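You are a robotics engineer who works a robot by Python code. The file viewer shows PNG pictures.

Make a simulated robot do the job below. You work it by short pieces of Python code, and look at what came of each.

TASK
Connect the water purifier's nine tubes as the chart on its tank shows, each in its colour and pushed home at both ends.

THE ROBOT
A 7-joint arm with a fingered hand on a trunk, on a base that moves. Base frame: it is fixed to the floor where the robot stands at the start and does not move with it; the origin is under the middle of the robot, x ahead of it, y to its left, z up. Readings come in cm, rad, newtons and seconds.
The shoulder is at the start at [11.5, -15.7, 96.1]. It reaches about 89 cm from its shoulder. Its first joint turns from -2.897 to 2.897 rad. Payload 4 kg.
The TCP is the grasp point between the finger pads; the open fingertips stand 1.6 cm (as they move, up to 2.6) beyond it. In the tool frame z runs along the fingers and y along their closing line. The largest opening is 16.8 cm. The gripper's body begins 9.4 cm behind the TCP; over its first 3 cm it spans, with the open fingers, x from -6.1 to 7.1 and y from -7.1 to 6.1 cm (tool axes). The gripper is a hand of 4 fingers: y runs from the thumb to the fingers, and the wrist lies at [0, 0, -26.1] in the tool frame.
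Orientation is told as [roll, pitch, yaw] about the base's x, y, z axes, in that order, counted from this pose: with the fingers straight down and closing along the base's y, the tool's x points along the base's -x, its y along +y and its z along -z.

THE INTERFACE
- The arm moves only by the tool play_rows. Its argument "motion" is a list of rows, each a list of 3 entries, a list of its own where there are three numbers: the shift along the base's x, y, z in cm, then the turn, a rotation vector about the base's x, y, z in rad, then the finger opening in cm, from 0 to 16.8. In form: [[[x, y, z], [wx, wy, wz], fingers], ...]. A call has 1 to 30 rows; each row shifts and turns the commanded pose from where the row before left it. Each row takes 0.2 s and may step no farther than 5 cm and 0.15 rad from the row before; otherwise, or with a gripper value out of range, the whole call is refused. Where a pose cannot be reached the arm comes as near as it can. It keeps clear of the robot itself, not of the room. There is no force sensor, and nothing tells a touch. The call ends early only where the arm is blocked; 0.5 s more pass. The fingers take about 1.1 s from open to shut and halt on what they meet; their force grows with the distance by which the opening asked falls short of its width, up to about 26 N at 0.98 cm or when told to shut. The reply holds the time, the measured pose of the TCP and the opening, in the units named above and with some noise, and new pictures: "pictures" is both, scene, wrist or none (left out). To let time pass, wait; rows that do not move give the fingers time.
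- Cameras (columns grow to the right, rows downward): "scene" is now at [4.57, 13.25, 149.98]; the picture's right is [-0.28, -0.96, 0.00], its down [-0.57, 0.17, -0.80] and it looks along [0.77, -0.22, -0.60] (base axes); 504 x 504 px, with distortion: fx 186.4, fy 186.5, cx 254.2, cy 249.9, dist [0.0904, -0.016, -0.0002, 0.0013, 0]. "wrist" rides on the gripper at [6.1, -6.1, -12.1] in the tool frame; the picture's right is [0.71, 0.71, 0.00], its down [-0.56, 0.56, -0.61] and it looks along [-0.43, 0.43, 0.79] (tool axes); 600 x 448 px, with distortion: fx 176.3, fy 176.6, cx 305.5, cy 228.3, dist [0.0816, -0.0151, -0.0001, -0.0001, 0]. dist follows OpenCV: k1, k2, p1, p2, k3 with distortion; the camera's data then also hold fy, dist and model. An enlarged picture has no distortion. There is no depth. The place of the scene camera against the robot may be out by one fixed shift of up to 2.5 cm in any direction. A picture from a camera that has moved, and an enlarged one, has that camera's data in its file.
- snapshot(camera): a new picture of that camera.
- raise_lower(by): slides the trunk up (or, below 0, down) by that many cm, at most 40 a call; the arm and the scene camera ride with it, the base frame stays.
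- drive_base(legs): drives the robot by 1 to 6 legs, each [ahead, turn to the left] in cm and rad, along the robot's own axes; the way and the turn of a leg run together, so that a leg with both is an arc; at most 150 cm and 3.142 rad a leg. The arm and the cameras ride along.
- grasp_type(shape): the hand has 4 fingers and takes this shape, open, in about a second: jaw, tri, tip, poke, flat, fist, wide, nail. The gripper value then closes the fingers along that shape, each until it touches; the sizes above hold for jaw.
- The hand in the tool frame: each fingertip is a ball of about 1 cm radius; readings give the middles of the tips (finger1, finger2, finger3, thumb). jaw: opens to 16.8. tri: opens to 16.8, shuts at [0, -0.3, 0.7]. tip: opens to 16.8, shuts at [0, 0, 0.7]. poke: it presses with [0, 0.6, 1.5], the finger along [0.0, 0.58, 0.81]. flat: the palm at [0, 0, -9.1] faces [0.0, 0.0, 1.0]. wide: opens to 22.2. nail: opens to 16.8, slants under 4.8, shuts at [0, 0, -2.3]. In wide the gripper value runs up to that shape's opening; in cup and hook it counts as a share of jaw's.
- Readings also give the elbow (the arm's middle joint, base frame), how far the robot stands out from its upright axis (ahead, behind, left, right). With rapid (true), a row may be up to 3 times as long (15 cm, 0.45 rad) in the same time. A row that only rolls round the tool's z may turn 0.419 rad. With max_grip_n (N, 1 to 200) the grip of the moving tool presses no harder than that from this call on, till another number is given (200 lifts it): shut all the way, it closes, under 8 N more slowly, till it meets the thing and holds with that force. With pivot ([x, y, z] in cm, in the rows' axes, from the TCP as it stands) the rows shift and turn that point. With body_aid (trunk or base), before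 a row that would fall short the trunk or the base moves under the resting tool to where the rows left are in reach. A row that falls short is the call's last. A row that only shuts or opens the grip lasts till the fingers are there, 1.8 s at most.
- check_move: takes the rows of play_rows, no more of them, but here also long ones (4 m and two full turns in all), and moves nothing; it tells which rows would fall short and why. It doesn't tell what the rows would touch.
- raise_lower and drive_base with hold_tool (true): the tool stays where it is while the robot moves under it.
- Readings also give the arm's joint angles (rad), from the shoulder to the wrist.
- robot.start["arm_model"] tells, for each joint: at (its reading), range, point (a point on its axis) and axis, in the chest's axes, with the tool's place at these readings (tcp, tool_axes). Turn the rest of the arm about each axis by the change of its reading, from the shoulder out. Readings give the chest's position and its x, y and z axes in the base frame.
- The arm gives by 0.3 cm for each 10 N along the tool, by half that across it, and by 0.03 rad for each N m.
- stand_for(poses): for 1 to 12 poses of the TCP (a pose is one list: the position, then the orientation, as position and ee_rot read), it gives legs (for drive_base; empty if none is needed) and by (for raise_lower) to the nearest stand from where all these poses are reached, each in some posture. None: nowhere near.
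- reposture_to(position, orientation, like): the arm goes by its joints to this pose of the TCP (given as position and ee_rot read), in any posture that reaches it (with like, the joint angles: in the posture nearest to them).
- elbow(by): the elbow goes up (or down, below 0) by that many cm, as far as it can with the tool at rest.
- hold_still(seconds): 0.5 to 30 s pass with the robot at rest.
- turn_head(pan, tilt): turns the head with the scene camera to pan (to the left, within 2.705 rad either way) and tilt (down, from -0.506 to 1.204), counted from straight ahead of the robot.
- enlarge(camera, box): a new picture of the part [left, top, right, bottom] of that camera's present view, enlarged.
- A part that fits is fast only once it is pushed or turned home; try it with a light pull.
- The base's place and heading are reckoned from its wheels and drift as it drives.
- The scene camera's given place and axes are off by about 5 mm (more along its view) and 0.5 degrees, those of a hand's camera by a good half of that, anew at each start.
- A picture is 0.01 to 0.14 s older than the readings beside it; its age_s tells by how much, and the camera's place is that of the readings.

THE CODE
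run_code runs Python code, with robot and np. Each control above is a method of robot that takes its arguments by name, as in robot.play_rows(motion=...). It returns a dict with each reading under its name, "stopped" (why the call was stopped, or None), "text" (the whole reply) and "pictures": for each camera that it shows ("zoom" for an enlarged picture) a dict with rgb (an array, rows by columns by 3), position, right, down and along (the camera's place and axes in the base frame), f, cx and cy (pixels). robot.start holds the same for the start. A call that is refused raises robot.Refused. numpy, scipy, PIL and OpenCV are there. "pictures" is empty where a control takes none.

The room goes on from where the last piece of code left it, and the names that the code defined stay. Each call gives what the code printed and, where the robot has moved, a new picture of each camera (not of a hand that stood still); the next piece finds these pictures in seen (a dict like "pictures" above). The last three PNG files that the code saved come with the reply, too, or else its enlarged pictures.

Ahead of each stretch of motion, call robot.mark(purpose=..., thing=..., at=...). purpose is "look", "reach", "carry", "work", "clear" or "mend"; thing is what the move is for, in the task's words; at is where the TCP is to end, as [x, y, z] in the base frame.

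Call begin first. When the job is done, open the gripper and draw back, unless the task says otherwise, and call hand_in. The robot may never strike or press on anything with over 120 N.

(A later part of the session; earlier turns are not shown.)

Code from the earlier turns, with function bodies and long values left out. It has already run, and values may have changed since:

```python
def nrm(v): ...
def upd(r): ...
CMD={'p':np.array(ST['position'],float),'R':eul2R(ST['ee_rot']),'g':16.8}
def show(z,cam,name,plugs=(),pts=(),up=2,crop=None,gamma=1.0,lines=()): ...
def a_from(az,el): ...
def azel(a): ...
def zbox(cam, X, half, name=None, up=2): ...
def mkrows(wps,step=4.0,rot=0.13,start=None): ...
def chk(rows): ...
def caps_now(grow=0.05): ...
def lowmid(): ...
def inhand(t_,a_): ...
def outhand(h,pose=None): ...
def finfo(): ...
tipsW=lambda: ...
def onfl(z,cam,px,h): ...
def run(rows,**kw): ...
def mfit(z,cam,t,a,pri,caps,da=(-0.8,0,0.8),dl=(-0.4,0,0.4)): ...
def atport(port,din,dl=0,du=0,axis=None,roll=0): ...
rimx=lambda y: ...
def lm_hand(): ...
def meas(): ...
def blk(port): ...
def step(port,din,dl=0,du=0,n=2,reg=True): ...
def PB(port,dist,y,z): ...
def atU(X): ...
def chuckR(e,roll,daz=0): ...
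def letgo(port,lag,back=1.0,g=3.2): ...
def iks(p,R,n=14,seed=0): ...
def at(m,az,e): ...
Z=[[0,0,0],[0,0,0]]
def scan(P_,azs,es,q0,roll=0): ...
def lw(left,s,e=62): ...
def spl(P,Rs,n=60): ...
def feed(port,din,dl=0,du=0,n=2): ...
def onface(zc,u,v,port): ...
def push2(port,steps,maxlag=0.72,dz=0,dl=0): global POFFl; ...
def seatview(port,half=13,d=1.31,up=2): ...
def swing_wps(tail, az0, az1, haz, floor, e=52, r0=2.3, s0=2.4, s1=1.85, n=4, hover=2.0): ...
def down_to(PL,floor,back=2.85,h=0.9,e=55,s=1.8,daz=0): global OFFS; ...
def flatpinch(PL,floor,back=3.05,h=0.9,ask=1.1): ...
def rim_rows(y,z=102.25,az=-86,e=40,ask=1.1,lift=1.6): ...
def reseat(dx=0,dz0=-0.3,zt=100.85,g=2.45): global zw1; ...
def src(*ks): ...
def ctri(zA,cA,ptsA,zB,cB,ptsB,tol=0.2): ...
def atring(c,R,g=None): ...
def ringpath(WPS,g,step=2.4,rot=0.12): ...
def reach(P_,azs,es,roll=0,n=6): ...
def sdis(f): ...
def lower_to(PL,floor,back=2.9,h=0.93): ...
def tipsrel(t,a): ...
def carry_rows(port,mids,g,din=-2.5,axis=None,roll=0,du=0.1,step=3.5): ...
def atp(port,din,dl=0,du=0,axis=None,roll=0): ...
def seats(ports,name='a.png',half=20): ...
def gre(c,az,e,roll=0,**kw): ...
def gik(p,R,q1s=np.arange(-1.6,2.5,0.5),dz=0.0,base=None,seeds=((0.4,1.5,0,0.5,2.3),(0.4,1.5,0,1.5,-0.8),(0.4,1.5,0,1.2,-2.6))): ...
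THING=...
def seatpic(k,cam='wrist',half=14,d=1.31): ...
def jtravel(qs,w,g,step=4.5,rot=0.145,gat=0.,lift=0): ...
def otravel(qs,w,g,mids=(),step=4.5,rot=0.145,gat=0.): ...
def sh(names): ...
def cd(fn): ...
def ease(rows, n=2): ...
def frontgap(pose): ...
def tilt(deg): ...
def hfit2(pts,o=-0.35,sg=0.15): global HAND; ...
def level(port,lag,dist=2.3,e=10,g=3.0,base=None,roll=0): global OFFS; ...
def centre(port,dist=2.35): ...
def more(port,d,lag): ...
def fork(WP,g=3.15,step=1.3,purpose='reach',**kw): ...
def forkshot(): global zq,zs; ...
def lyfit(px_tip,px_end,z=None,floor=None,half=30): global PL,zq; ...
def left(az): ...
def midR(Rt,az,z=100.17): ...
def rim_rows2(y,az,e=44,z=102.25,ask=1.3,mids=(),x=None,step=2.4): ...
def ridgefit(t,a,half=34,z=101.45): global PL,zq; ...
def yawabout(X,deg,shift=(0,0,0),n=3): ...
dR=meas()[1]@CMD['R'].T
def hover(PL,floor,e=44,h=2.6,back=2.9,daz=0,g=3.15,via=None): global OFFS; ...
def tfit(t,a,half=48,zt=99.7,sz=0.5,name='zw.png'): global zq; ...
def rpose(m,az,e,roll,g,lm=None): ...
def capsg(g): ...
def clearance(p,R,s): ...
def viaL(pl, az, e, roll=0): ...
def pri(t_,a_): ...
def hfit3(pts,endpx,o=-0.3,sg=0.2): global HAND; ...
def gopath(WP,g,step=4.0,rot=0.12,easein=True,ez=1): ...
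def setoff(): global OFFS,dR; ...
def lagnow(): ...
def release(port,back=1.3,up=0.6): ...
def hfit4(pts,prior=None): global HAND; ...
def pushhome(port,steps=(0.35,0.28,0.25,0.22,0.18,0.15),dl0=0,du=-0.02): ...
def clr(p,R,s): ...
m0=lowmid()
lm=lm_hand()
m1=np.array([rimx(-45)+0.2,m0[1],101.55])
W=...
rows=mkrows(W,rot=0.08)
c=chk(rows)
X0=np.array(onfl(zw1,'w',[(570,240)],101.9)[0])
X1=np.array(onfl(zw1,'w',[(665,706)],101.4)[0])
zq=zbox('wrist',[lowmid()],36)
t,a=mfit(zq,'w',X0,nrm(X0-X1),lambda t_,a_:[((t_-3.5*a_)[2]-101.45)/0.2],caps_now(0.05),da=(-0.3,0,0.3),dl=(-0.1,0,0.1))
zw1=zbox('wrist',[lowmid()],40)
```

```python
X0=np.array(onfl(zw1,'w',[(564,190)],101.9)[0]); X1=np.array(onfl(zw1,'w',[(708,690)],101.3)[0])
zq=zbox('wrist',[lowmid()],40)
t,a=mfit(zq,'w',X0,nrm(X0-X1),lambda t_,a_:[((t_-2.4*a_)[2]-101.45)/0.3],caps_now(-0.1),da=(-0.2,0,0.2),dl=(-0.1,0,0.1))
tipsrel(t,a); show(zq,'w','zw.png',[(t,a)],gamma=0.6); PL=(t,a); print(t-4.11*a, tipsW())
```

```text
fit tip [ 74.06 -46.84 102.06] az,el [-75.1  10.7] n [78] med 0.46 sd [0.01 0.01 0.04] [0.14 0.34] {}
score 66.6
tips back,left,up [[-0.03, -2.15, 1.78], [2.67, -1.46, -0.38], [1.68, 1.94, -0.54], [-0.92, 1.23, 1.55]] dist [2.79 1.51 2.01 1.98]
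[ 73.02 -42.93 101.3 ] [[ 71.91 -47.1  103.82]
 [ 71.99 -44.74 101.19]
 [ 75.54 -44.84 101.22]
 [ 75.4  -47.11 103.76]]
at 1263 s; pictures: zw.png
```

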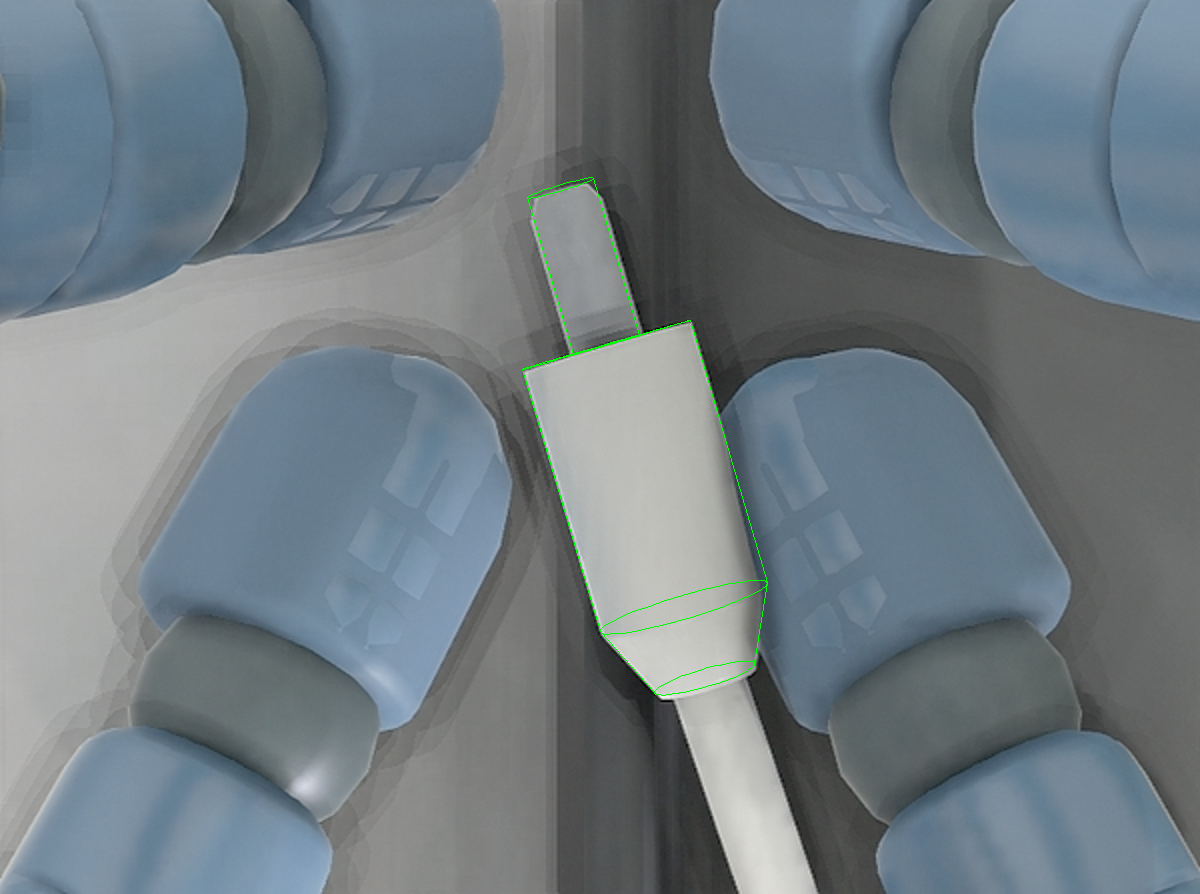

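```python
def rfit(t,a,half=40,das=(-0.6,0,0.6)):
    global zq
    zq=zbox('wrist',[t-a*2.2],half)
    t,a=mfit(zq,'w',t,a,lambda t_,a_:[((t_-2.4*a_)[2]-101.45)/0.3],caps_now(-0.05),da=das,dl=(-0.25,0,0.25))
    tipsrel(t,a); show(zq,'w','zw.png',[(t,a)],gamma=0.6); print('hinge',t-4.11*a)
    return t,a
run([[[0,0.45,-0.2],[0,0,0],3.0],[[0.03,0.45,-0.1],[0,0,0],3.0],[[0.03,0.4,-0.05],[0,0,0],3.0]],max_grip_n=2,quiet=True)
finfo(); PL=rfit(*PL)
```

```text
g 3.15 tips(u,w,z): cam side [ 1.8  -1.82  0.62] [1.68 1.68 0.61] far side [-1.73 -1.82  0.65] [-1.73  1.72  0.64] z world [103.58 100.95 100.97 103.51]
fit tip [ 74.41 -46.74 101.72] az,el [-77.5   6.5] n [39] med 1.05 sd [0.01 0.02 0.07] [0.22 0.82] {}
score 26.3
tips back,left,up [[1.31, -2.08, 2.01], [3.88, -1.49, -0.34], [3.02, 1.95, -0.41], [0.56, 1.33, 1.86]] dist [2.89 1.53 1.99 2.29]
hinge [ 73.53 -42.75 101.26]
at 1264 s; pictures: scene, wrist, zw.png
```

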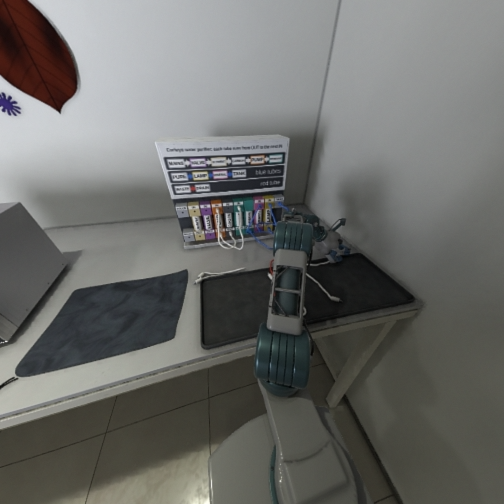

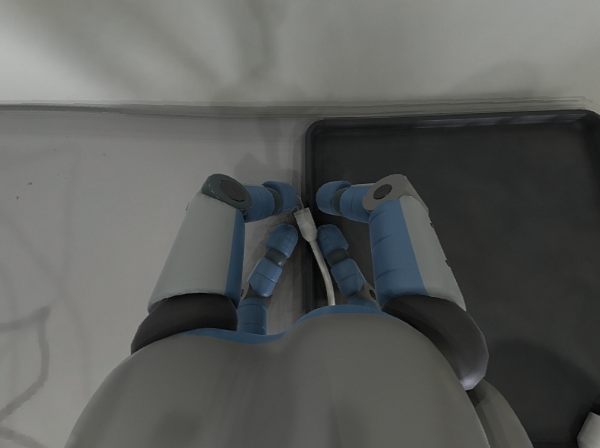

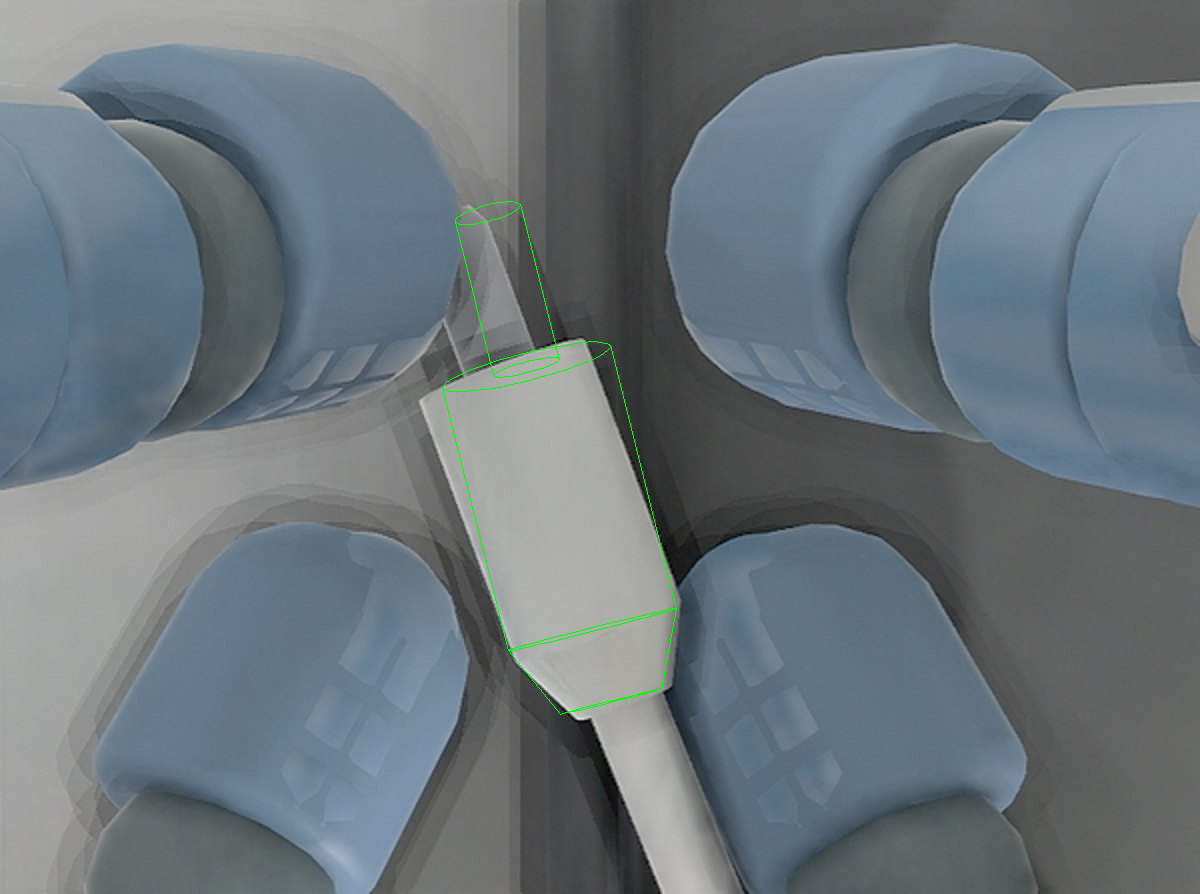

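```python
setoff(); m0=lowmid(); lm=lm_hand()
w=rpose(m0+[0.05,0.12,-0.12],-85.5,41,0,3.0,lm)
rows=mkrows([(w[0],dR.T@w[1],3.0,0.5)],rot=0.07)
run(rows+[[[0,0,-0.1],[0,0,0],2.0]],max_grip_n=8,quiet=True)
finfo()
zw1=zbox('wrist',[lowmid()+[0.2,-1.4,0.3]],36); show(zw1,'w','zw.png',gamma=0.55)
```

```text
g 2.36 tips(u,w,z): cam side [ 0.9  -0.97  0.3 ] [1.15 1.08 0.4 ] far side [-1.32 -1.36  0.6 ] [-1.23  1.3   0.53] z world [102.96 101.09 101.21 103.09]
at 1265 s; pictures: scene, wrist, zw.png
```

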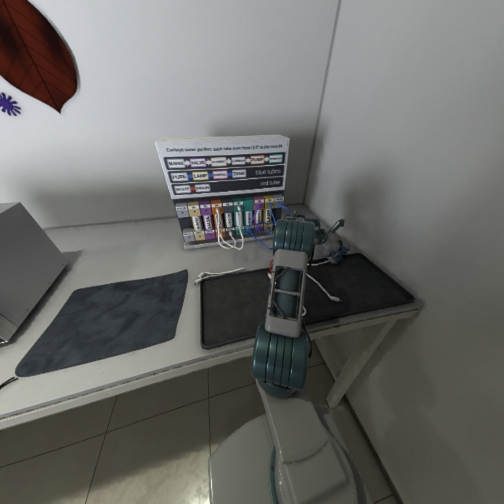

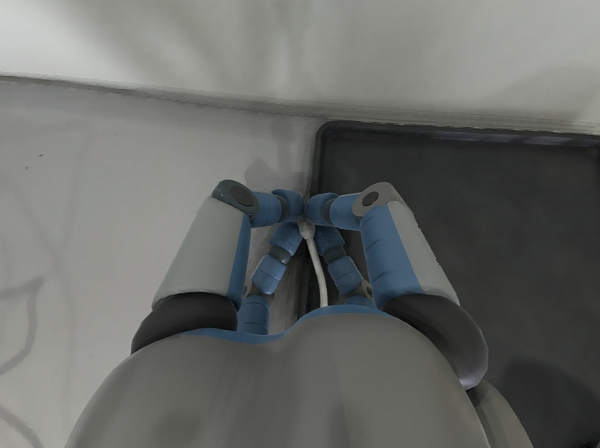

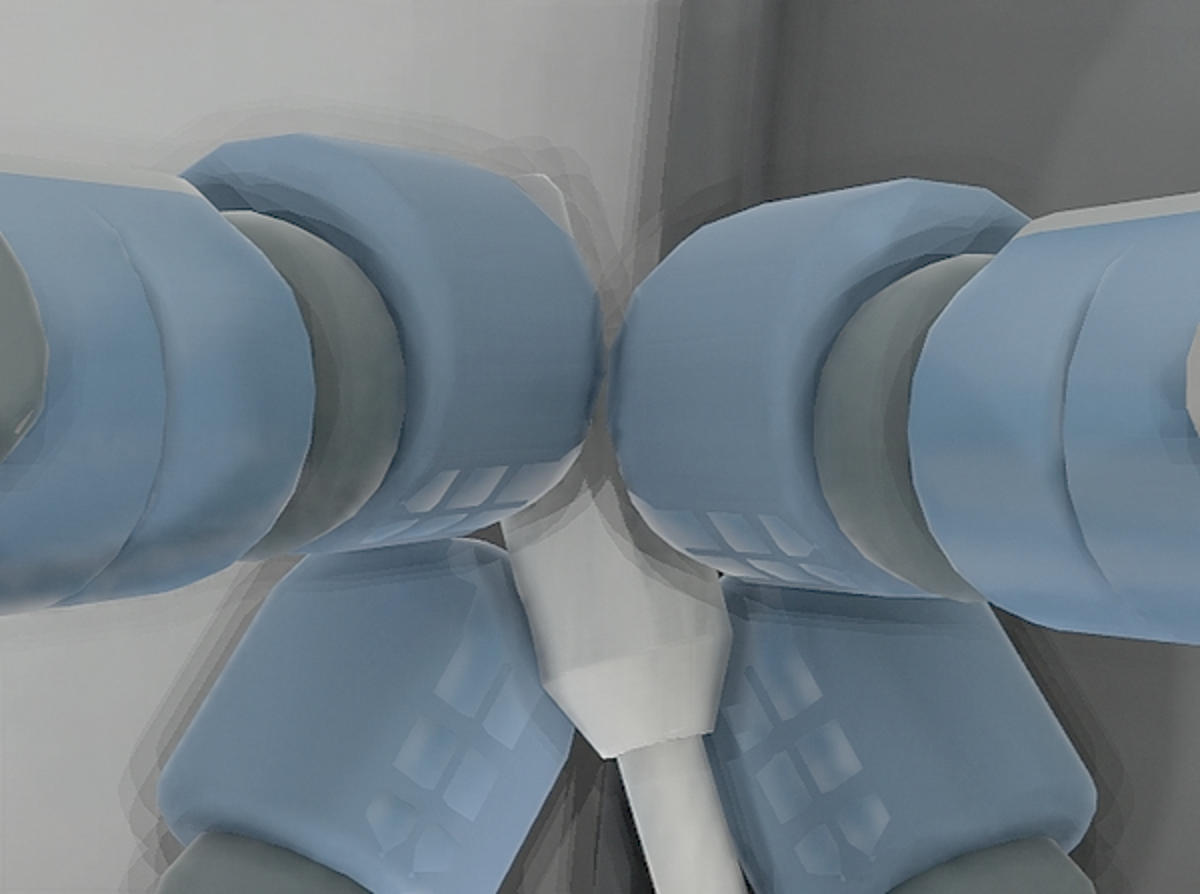

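```python
pts=[('tip',(535,175)),('pin',(566,215)),('side',(503,525)),('side',(540,670)),('side',(722,580)),('side',(731,625)),('cone',(572,722)),('cone',(722,690)),('end',(610,757)),('end',(660,745)),('end',(710,730))]
HAND=inhand(np.array([74.7,-46.8,101.7]),a_from(np.radians(-72),0))
t,a=hfit4(pts)
show(zw1,'w','zw.png',[(t,a)],gamma=0.55)
```

```text
fit [ 74.6  -46.61 102.24] [-78.8  13.1] res [-10.9 -17.8  11.7  -1.2   2.6   0.1  -1.1  -1.3   3.5  -1.2   5.5] sd [0.01 0.03 0.17] [0.16 2.34]
back 3.43 left 0.08 up -0.32 tip uwz [1.68 0.29 2.3 ] theta 54.3 lat 6.9
tips back,left,up [[1.94, -1.0, 1.2], [3.61, -1.24, -0.34], [3.25, 1.4, -0.3], [1.43, 1.01, 1.21]] dist [1.56 1.29 1.43 1.57]
at 1265 s; pictures: zw.png
```

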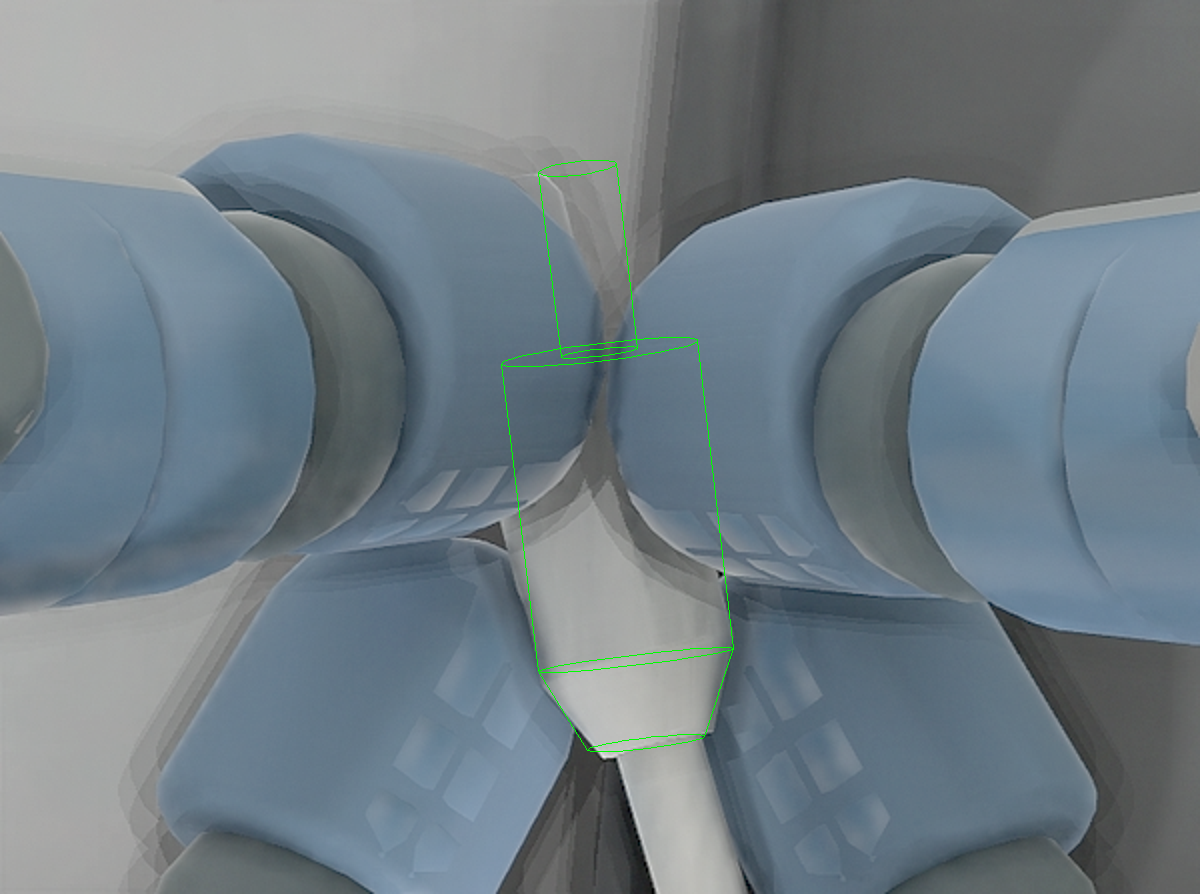

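```python
X0=np.array(onfl(zw1,'w',[(522,185)],101.9)[0]); X1=np.array(onfl(zw1,'w',[(660,745)],101.5)[0])
HAND=inhand(X0,nrm(X0-X1))
t,a=hfit4(pts)
show(zw1,'w','zw.png',[(t,a)],gamma=0.55)
```

```text
fit [ 75.05 -46.51 102.12] [-70.8  10.7] res [-0.1  0.6 -1.1 -0.4 -1.5  0.3  1.1  1.2  0.4 -0.1 -0.2] sd [0.01 0.01 0.05] [0.25 1.68]
back 3.40 left 0.07 up -0.34 tip uwz [1.55 0.75 2.32] theta 52.3 lat 14.6
tips back,left,up [[2.13, -1.15, 1.26], [3.75, -1.21, -0.33], [3.05, 1.36, -0.35], [1.36, 0.77, 1.24]] dist [1.71 1.26 1.41 1.46]
at 1265 s; pictures: zw.png
```

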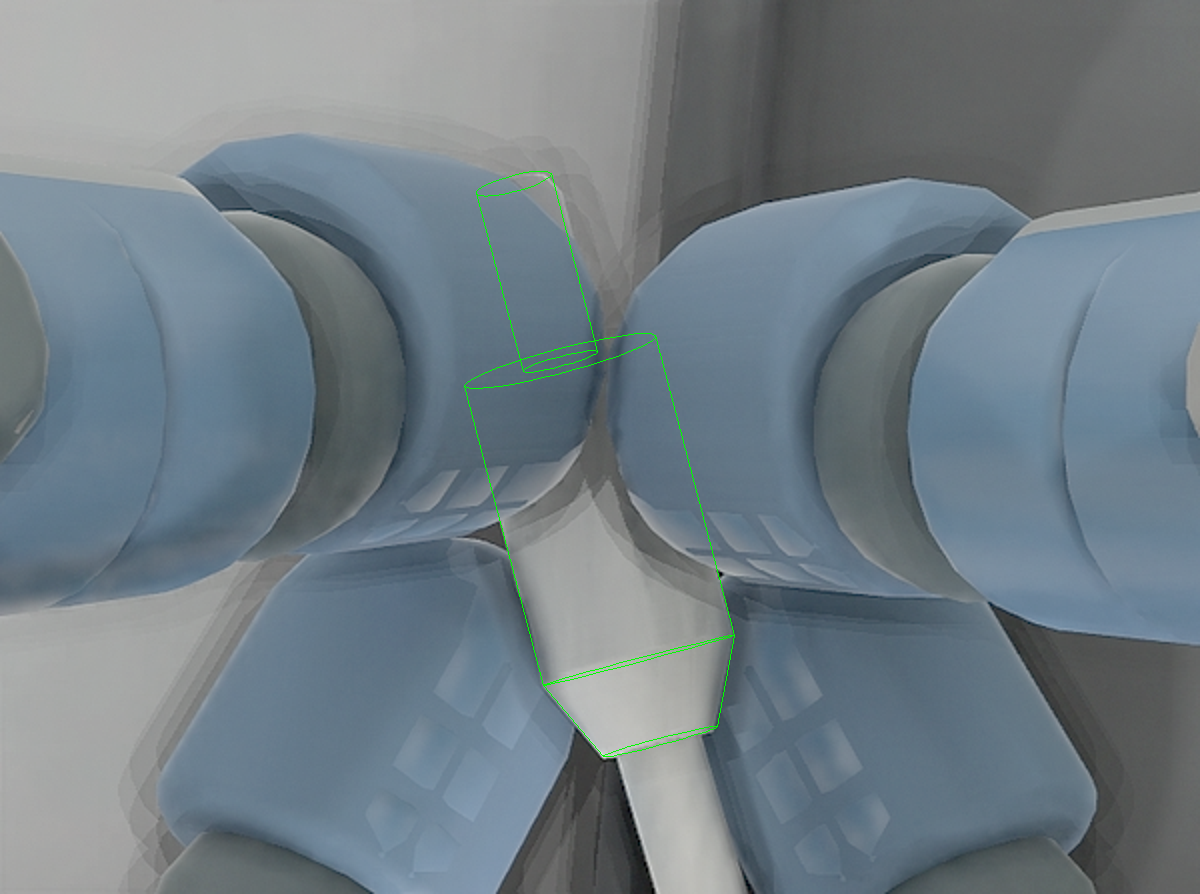

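```python
run([Z+[1.4]],max_grip_n=8,quiet=True); finfo()
run([[[0,0,0.25],[0,0,0],0.7]],max_grip_n=14,quiet=True); finfo()
zw1=zbox('wrist',[lowmid()+[0.2,-1.4,0.3]],36); show(zw1,'w','zw.png',[outhand(HAND)],gamma=0.55)
```

```text
g 2.43 tips(u,w,z): cam side [ 0.73 -0.8   0.2 ] [1.15 1.08 0.4 ] far side [-1.36 -1.34  0.44] [-1.23  1.3   0.53] z world [102.91 101.18 101.22 103.1 ]
g 2.39 tips(u,w,z): cam side [ 0.64 -0.63  0.1 ] [0.88 1.   0.27] far side [-1.36 -1.29  0.52] [-1.23  1.3   0.53] z world [103.17 101.39 101.48 103.24]
at 1267 s; pictures: scene, wrist, zw.png
```

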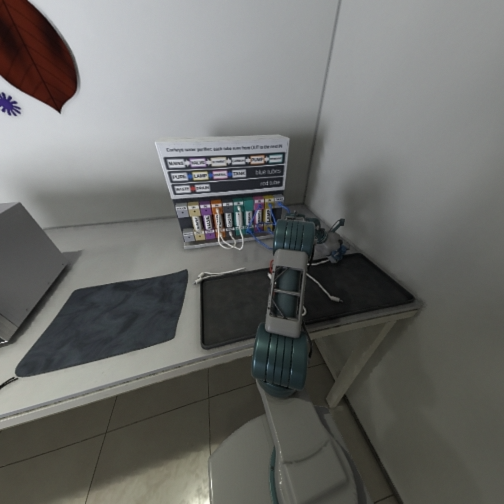

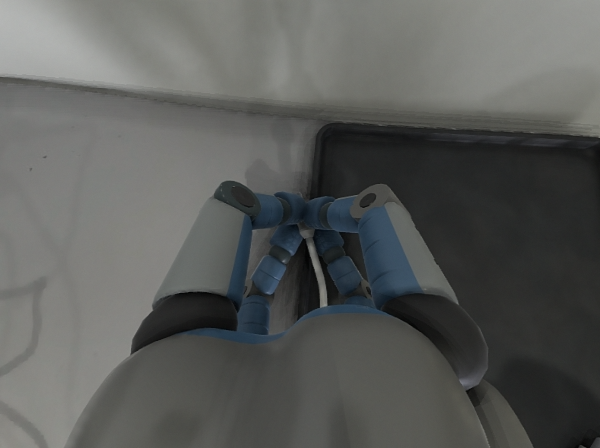

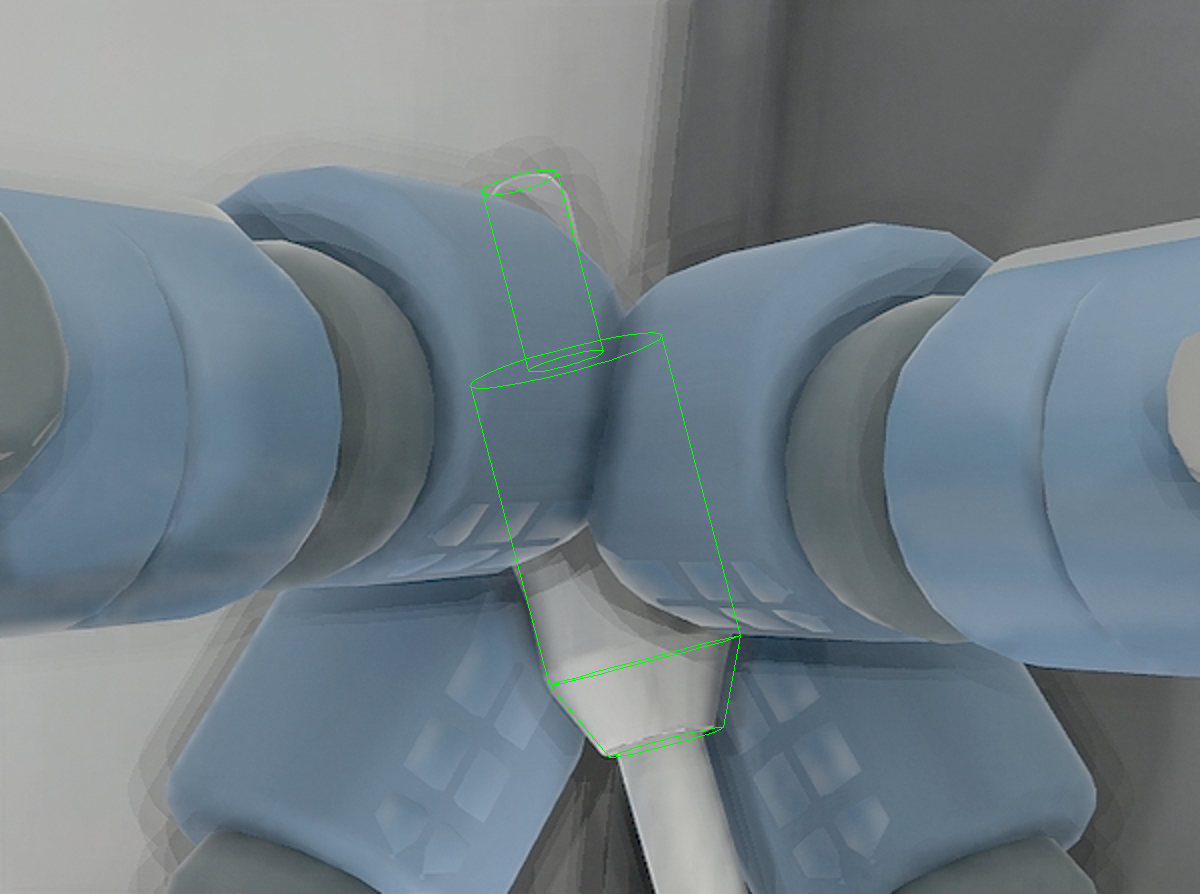

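```python
PL=outhand(HAND)
robot.mark(purpose='mend',thing=THING,at=(CMD['p']+[0,0,-0.25]).tolist())
run([[[-0.05,0,-0.3],[0,0,0],0.7]],max_grip_n=8,quiet=True)
run([[[0,0,0.2],[0,0,0],3.4]],max_grip_n=2,quiet=True)
finfo()
zw1=zbox('wrist',[lowmid()+[0.2,-1.0,0.3]],40); show(zw1,'w','a.png',gamma=0.55)
t,a=PL; h=t-a*3.5; a=a_from(azel(a)[0],np.radians(-5))
PL=rfit(h+a*3.5,a,das=(-0.3,0,0.3))
```

```text
g 3.07 tips(u,w,z): cam side [ 0.93 -0.95  0.11] [1.31 1.34 0.38] far side [-1.55 -1.69  0.45] [-1.56  1.64  0.48] z world [103.23 101.14 101.11 103.34]
fit tip [ 74.59 -46.58 102.  ] az,el [-73.6   1.4] n [42] med 0.81 sd [0.01 0.01 0.03] [0.16 0.86] {}
score 36.0
tips back,left,up [[2.28, -0.82, 1.27], [3.84, -1.26, -0.79], [3.12, 1.99, -0.83], [1.36, 1.31, 1.35]] dist [1.51 1.49 2.16 1.88]
hinge [ 73.43 -42.64 101.9 ]
at 1269 s; pictures: scene, wrist, a.png, zw.png
```

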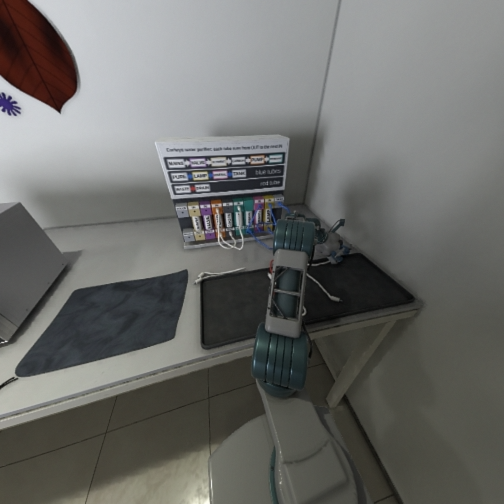

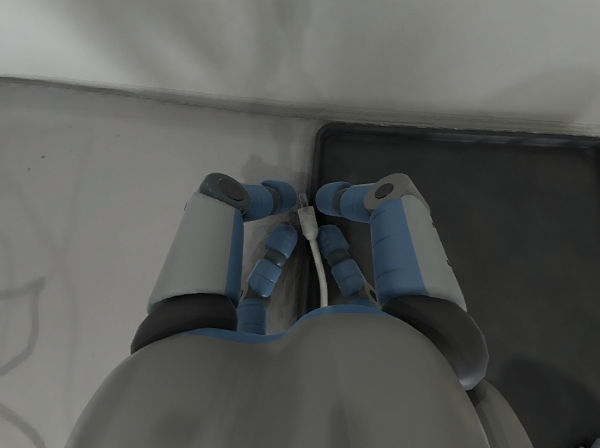

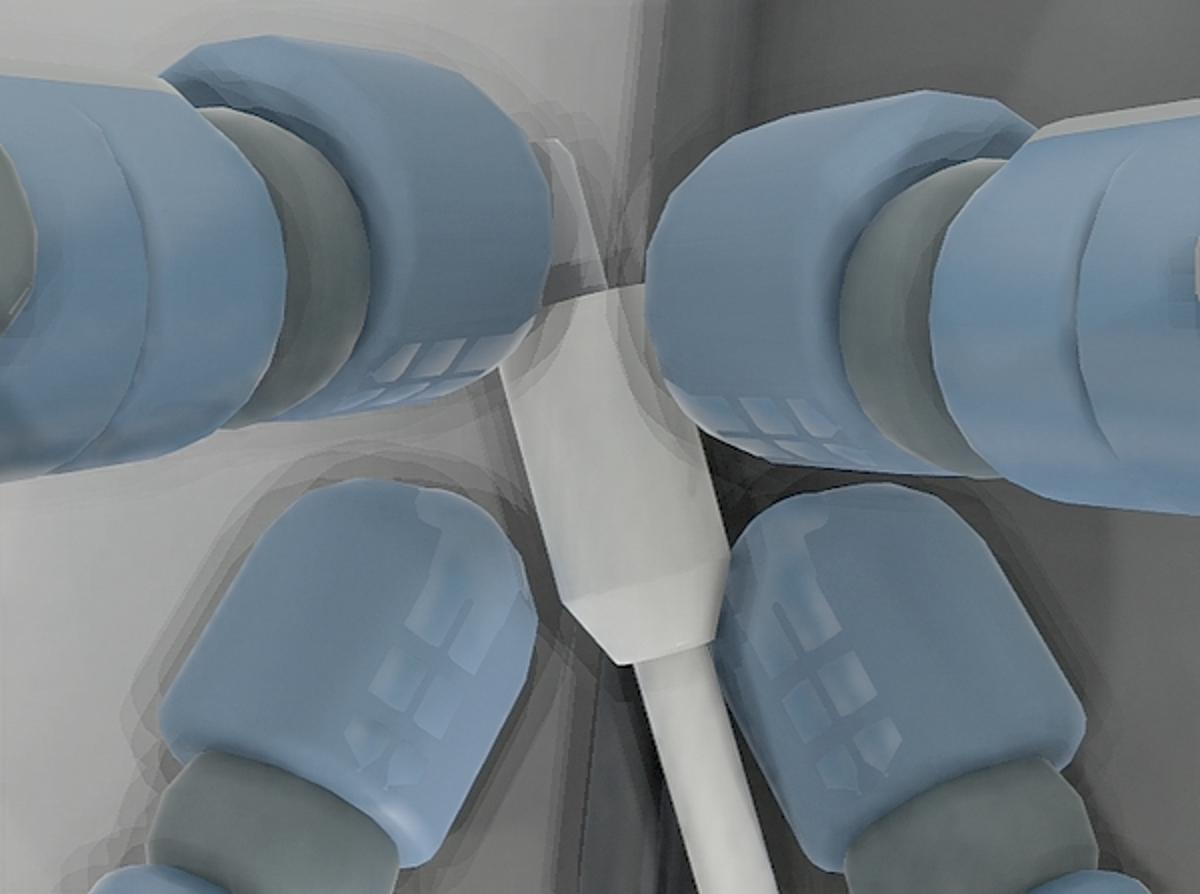

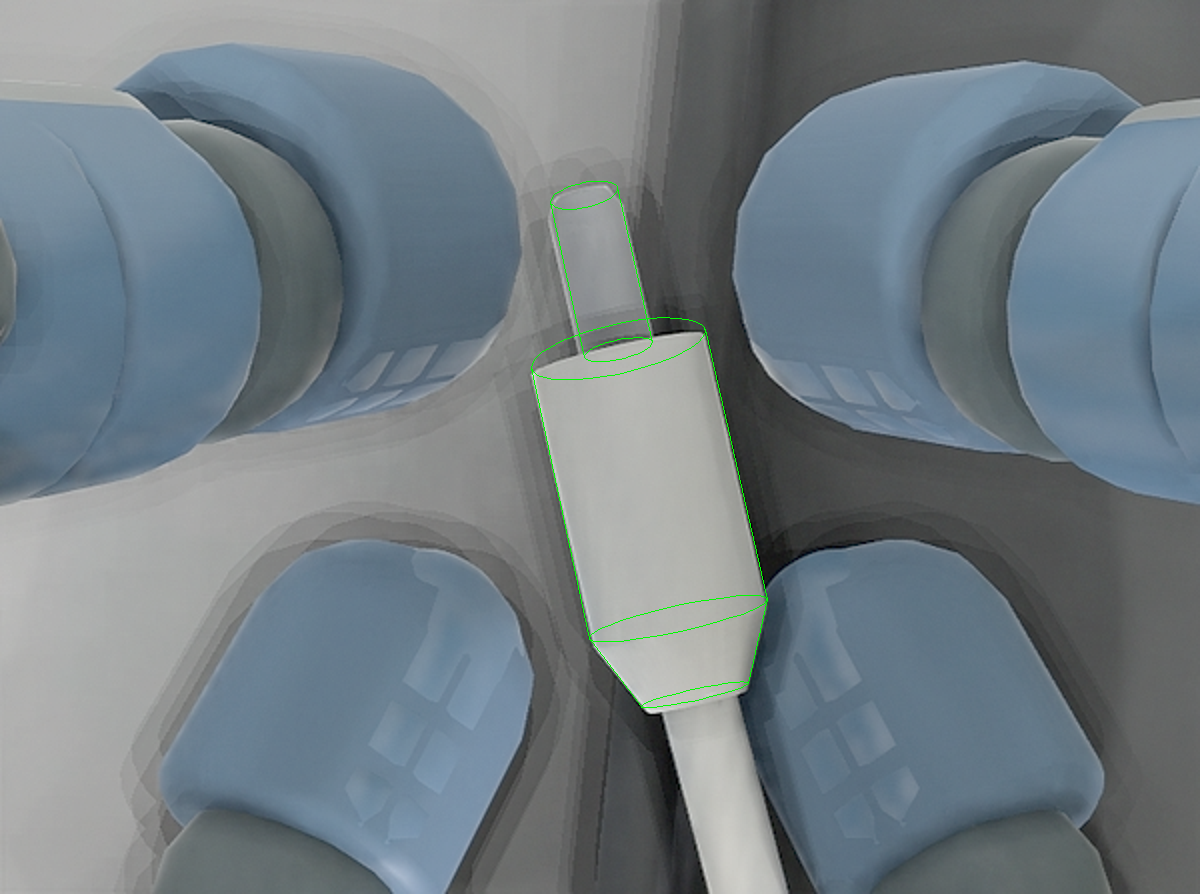

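```python
upd(robot.hold_still(seconds=0.5)); finfo()
t,a=PL; h=t-a*3.5; h[2]=101.45; a=a_from(azel(a)[0],np.radians(6))
PL=rfit(h+a*3.5,a,das=(-0.2,0,0.2)); print(tipsW())
```

```text
g 3.48 tips(u,w,z): cam side [ 1.8  -1.71  0.65] [1.83 1.89 0.66] far side [-1.87 -1.84  0.64] [-1.77  1.83  0.72] z world [103.51 100.76 100.77 103.52]
fit tip [ 74.57 -46.54 102.21] az,el [-72.8  11.1] n [79] med 0.24 sd [0.01 0.01 0.03] [0.13 0.45] {}
score 68.4
tips back,left,up [[1.22, -1.75, 1.57], [4.09, -1.33, -0.67], [3.16, 2.22, -0.84], [0.39, 1.75, 1.42]] dist [2.35 1.49 2.37 2.26]
hinge [ 73.38 -42.69 101.41]
[[ 72.46 -45.63 103.51]
 [ 72.15 -43.22 100.76]
 [ 75.82 -43.08 100.77]
 [ 76.05 -45.39 103.52]]
at 1269 s; pictures: scene, wrist, zw.png
```

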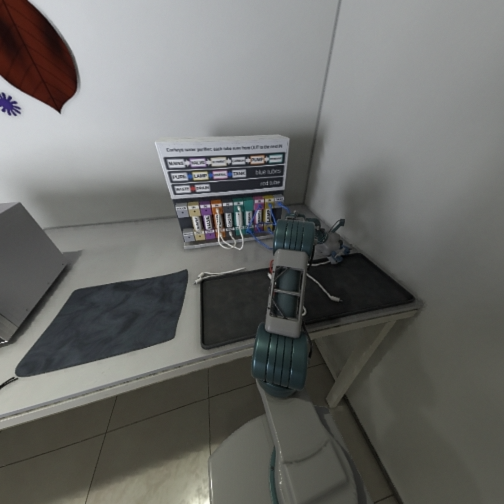

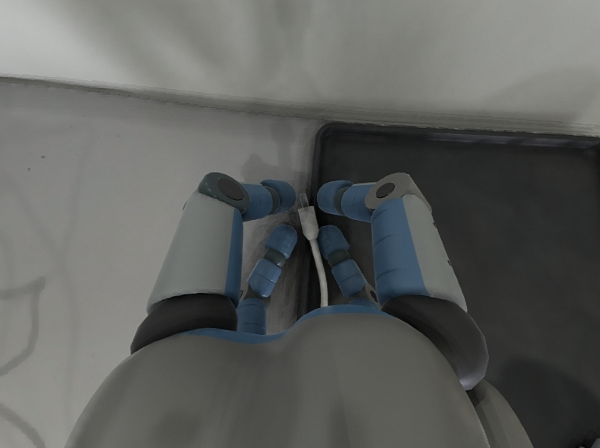

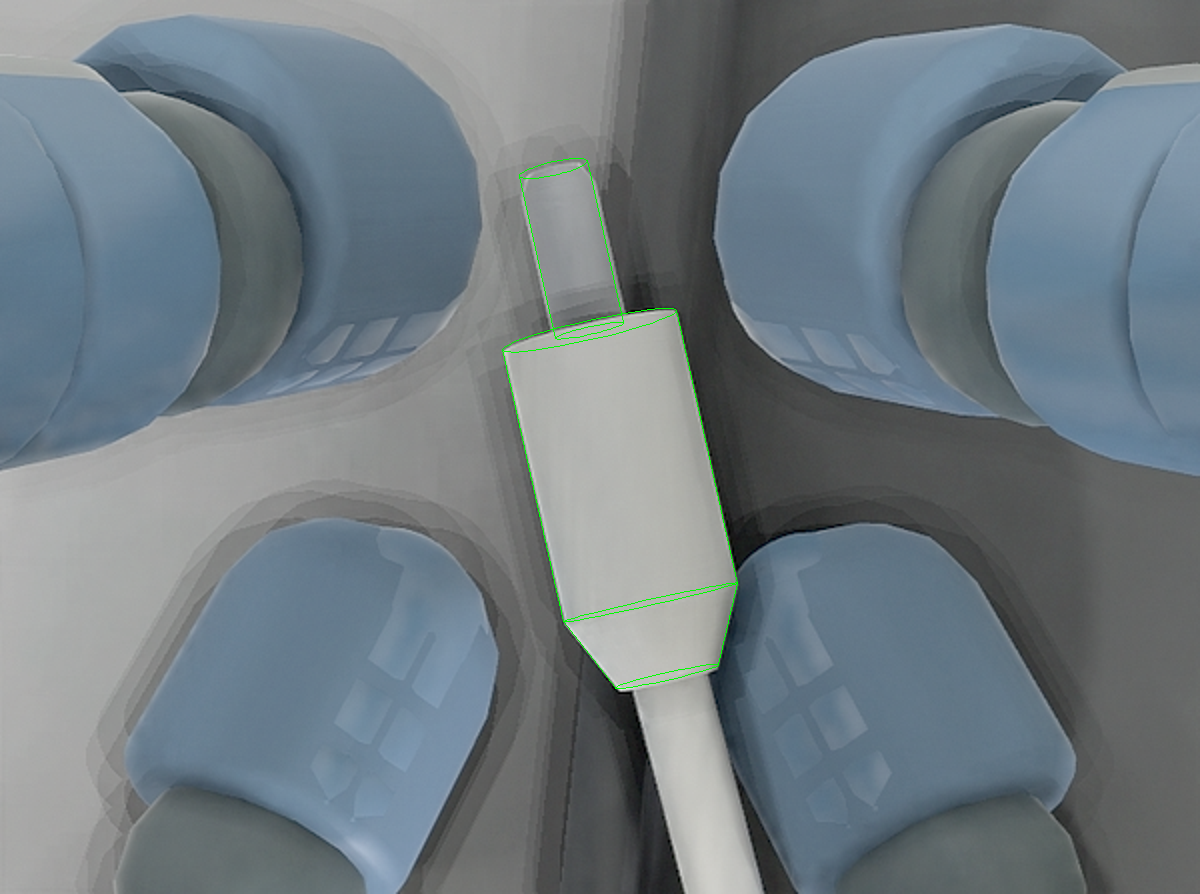

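```python
setoff(); m0=lowmid(); lm=lm_hand()
w=rpose([rimx(-43.2)+0.12,m0[1]+0.17,m0[2]-0.08],-86.5,39,0,2.9,lm)
rows=mkrows([(w[0],dR.T@w[1],2.9,0.5)],rot=0.07)
robot.mark(purpose='reach',thing=THING,at=w[0].tolist())
run(rows+[Z+[2.0]],max_grip_n=8,quiet=True)
finfo(); print(lowmid())
zw1=zbox('wrist',[lowmid()+[0.2,-1.4,0.3]],36); show(zw1,'w','zw.png',gamma=0.55)
```

```text
g 2.21 tips(u,w,z): cam side [ 0.83 -0.87  0.35] [1.03 1.08 0.43] far side [-1.35 -1.41  0.52] [-1.24  1.25  0.49] z world [102.97 101.16 101.29 103.09]
[ 73.61 -43.24 101.23]
at 1271 s; pictures: scene, wrist, zw.png
```

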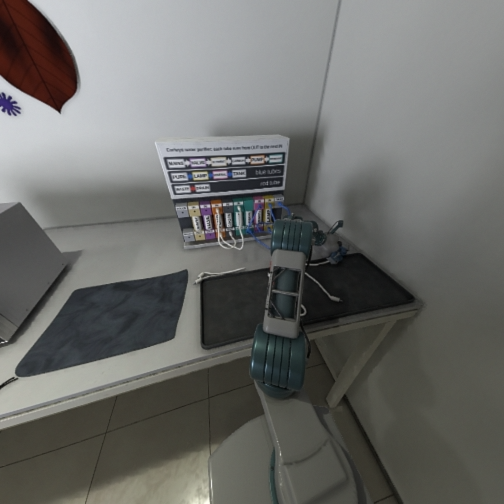

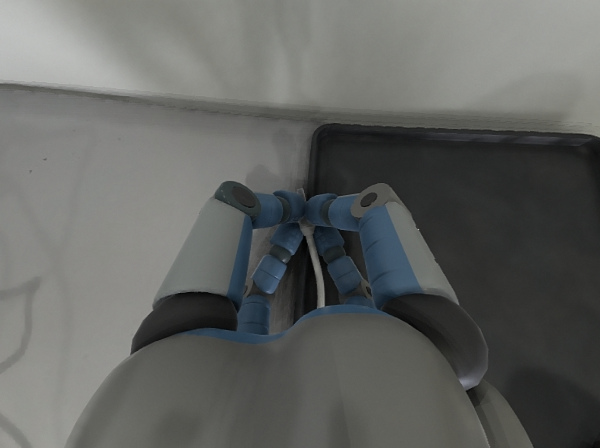

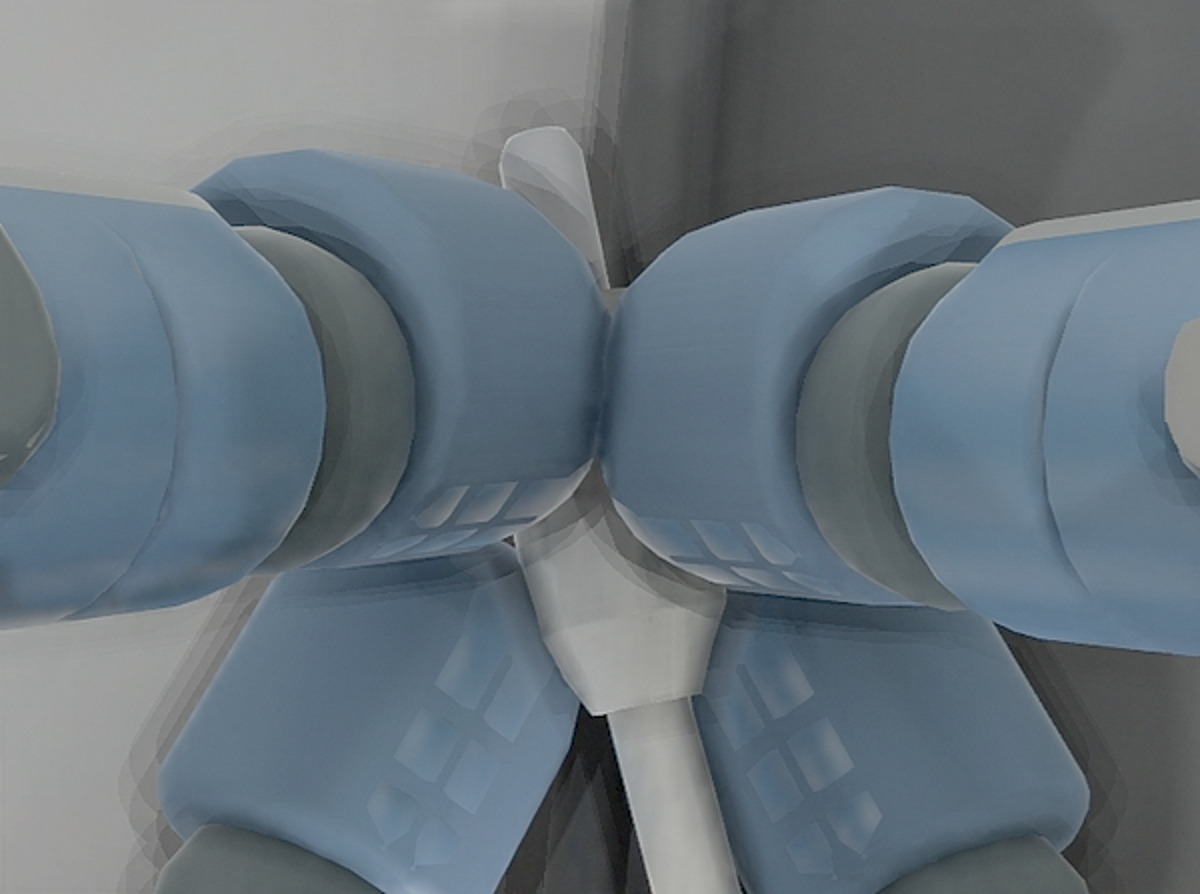

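```python
run([Z+[1.4]],max_grip_n=8,quiet=True); finfo()
robot.mark(purpose='carry',thing=THING,at=(CMD['p']+[0,0,1.6]).tolist())
run([[[0,0,0.3],[0,0,0],0.7],[[0,0,1.3],[0,0,0],0.7]],max_grip_n=14,quiet=True); finfo()
zw1=zbox('wrist',[lowmid()+[0.2,-1.4,0.3]],36); show(zw1,'w','zw.png',gamma=0.55)
```

```text
g 1.99 tips(u,w,z): cam side [ 0.72 -0.85  0.3 ] [0.97 0.9  0.44] far side [-1.35 -1.41  0.52] [-1.23  1.33  0.62] z world [102.92 101.16 101.21 103.03]
g 1.94 tips(u,w,z): cam side [ 0.59 -0.65  0.2 ] [0.82 0.76 0.4 ] far side [-1.25 -1.32  0.64] [-1.26  1.22  0.56] z world [104.41 102.7  102.75 104.47]
at 1272 s; pictures: scene, wrist, zw.png
```

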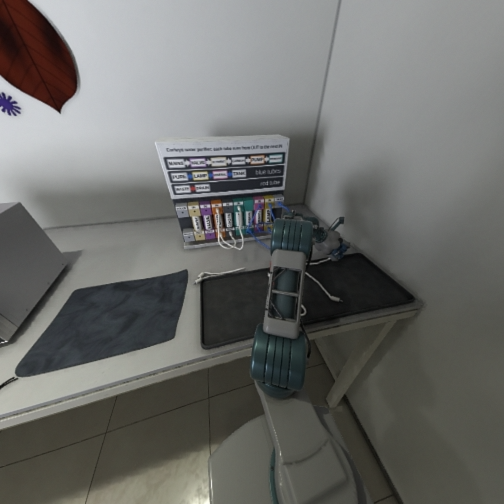

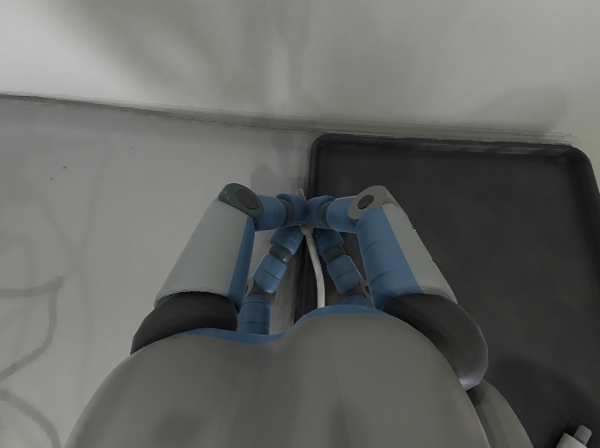

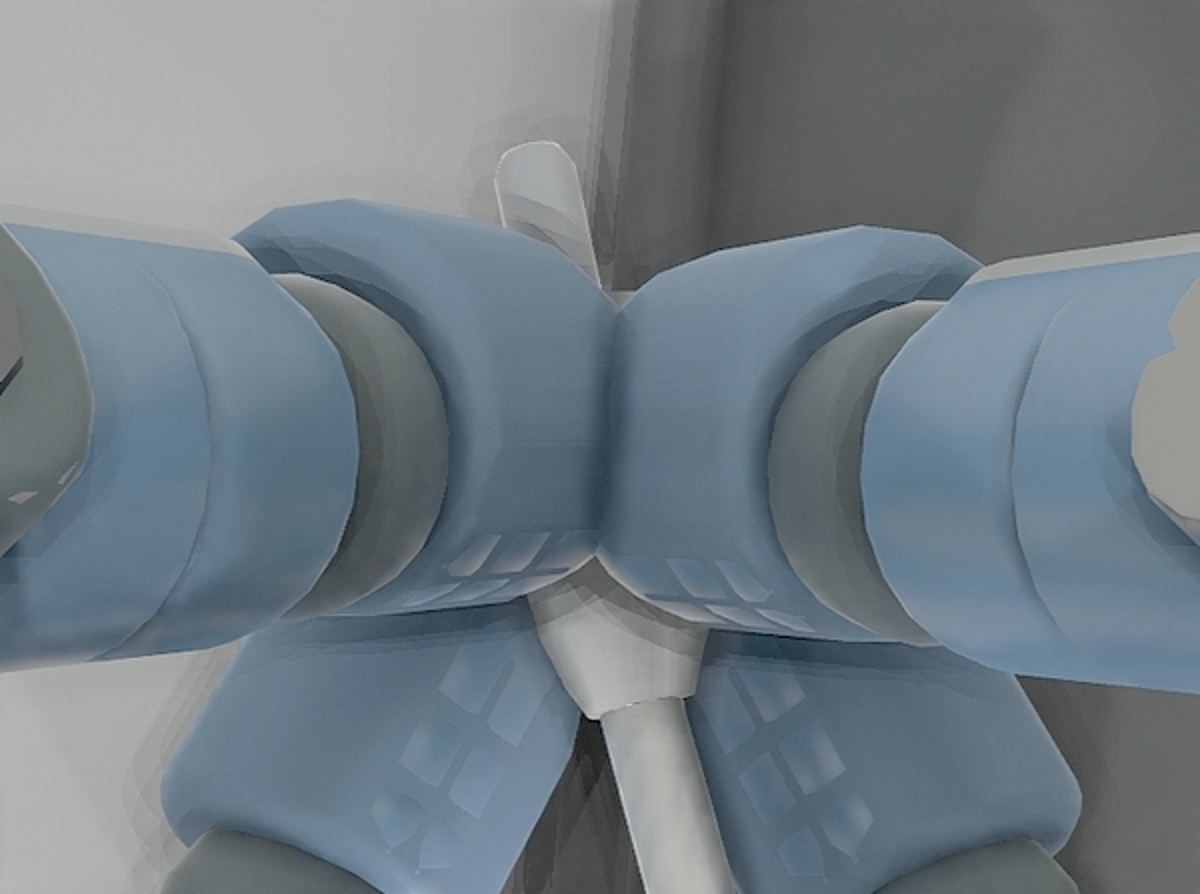

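```python
pts=[('tip',(532,141)),('pin',(495,185)),('pin',(502,224)),('pin',(575,167)),('pin',(599,285)),('front',(620,290)),('side',(529,600)),('cone',(560,675)),('end',(595,719)),('end',(645,701)),('end',(692,694))]
X0=np.array(onfl(zw1,'w',[(532,150)],103.2)[0]); X1=np.array(onfl(zw1,'w',[(642,708)],103.1)[0])
HAND=inhand(X0,nrm(X0-X1))
t,a=hfit4(pts)
show(zw1,'w','zw.png',[(t,a)],gamma=0.55)
for roll in (0,-12,-22):
    w=atport('B2',0.9,0,0,None,roll); o=gik(w[0],w[1]); print(roll,np.degrees(azel(w[1][:,2])),o[0] if o else 'x'); frontgap(w,'B2') if False else None
WP=[((72,-42,112),-75,37),((68,-36,125),-55,30),((68,-28,137),-35,22),((71,-18,145),-15,16)]
for w in WP: print(gre(*w))
rows,ok=gopath(WP,0.7,step=3.2); print(len(rows))
```

```text
fit [ 74.54 -46.79 103.69] [-73.7   5.9] res [-0.1 -1.9 -0.8  0.9  2.7 -0.7 -1.2  0.4 -0.  -0.4  1. ] sd [0.01 0.02 0.04] [0.2  1.04]
back 3.65 left 0.13 up -0.59 tip uwz [1.69 0.6  2.73] theta 44.9 lat 12.5
tips back,left,up [[2.78, -0.65, 1.02], [3.89, -1.12, -0.59], [3.4, 1.38, -0.58], [2.18, 0.67, 1.01]] dist [1.21 1.26 1.49 1.21]
0 [-25.59 -41.07] (0.7145209082696562, array([-0.6 ,  0.3 ,  0.76,  1.07,  0.64,  0.51,  2.29]))
-12 [-34.01 -35.46] (0.5851868447434524, array([-0.6 ,  0.2 ,  0.9 ,  0.92,  0.88,  0.47,  2.07]))
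-22 [-39.3  -29.77] (0.40280930675592286, array([-0.6 ,  0.14,  1.05,  0.72,  1.06,  0.43,  1.87]))
0.50 [-0.6, 1.3, 0.6, 1.2, 0.6, 0.5, 2.5] n5
0.64 [-0.6, 1.5, 0.1, 1.6, 0.1, 0.5, 2.4] n7
0.70 [0.4, 0.1, -0.6, 1.8, 0.2, 0.7, 2.3] n8
0.59 [0.9, -1.3, -0.3, 1.4, 0.9, 0.6, 2.0] n7
20 rows: every row is in reach
20
at 1272 s; pictures: scene, wrist, zw.png
```

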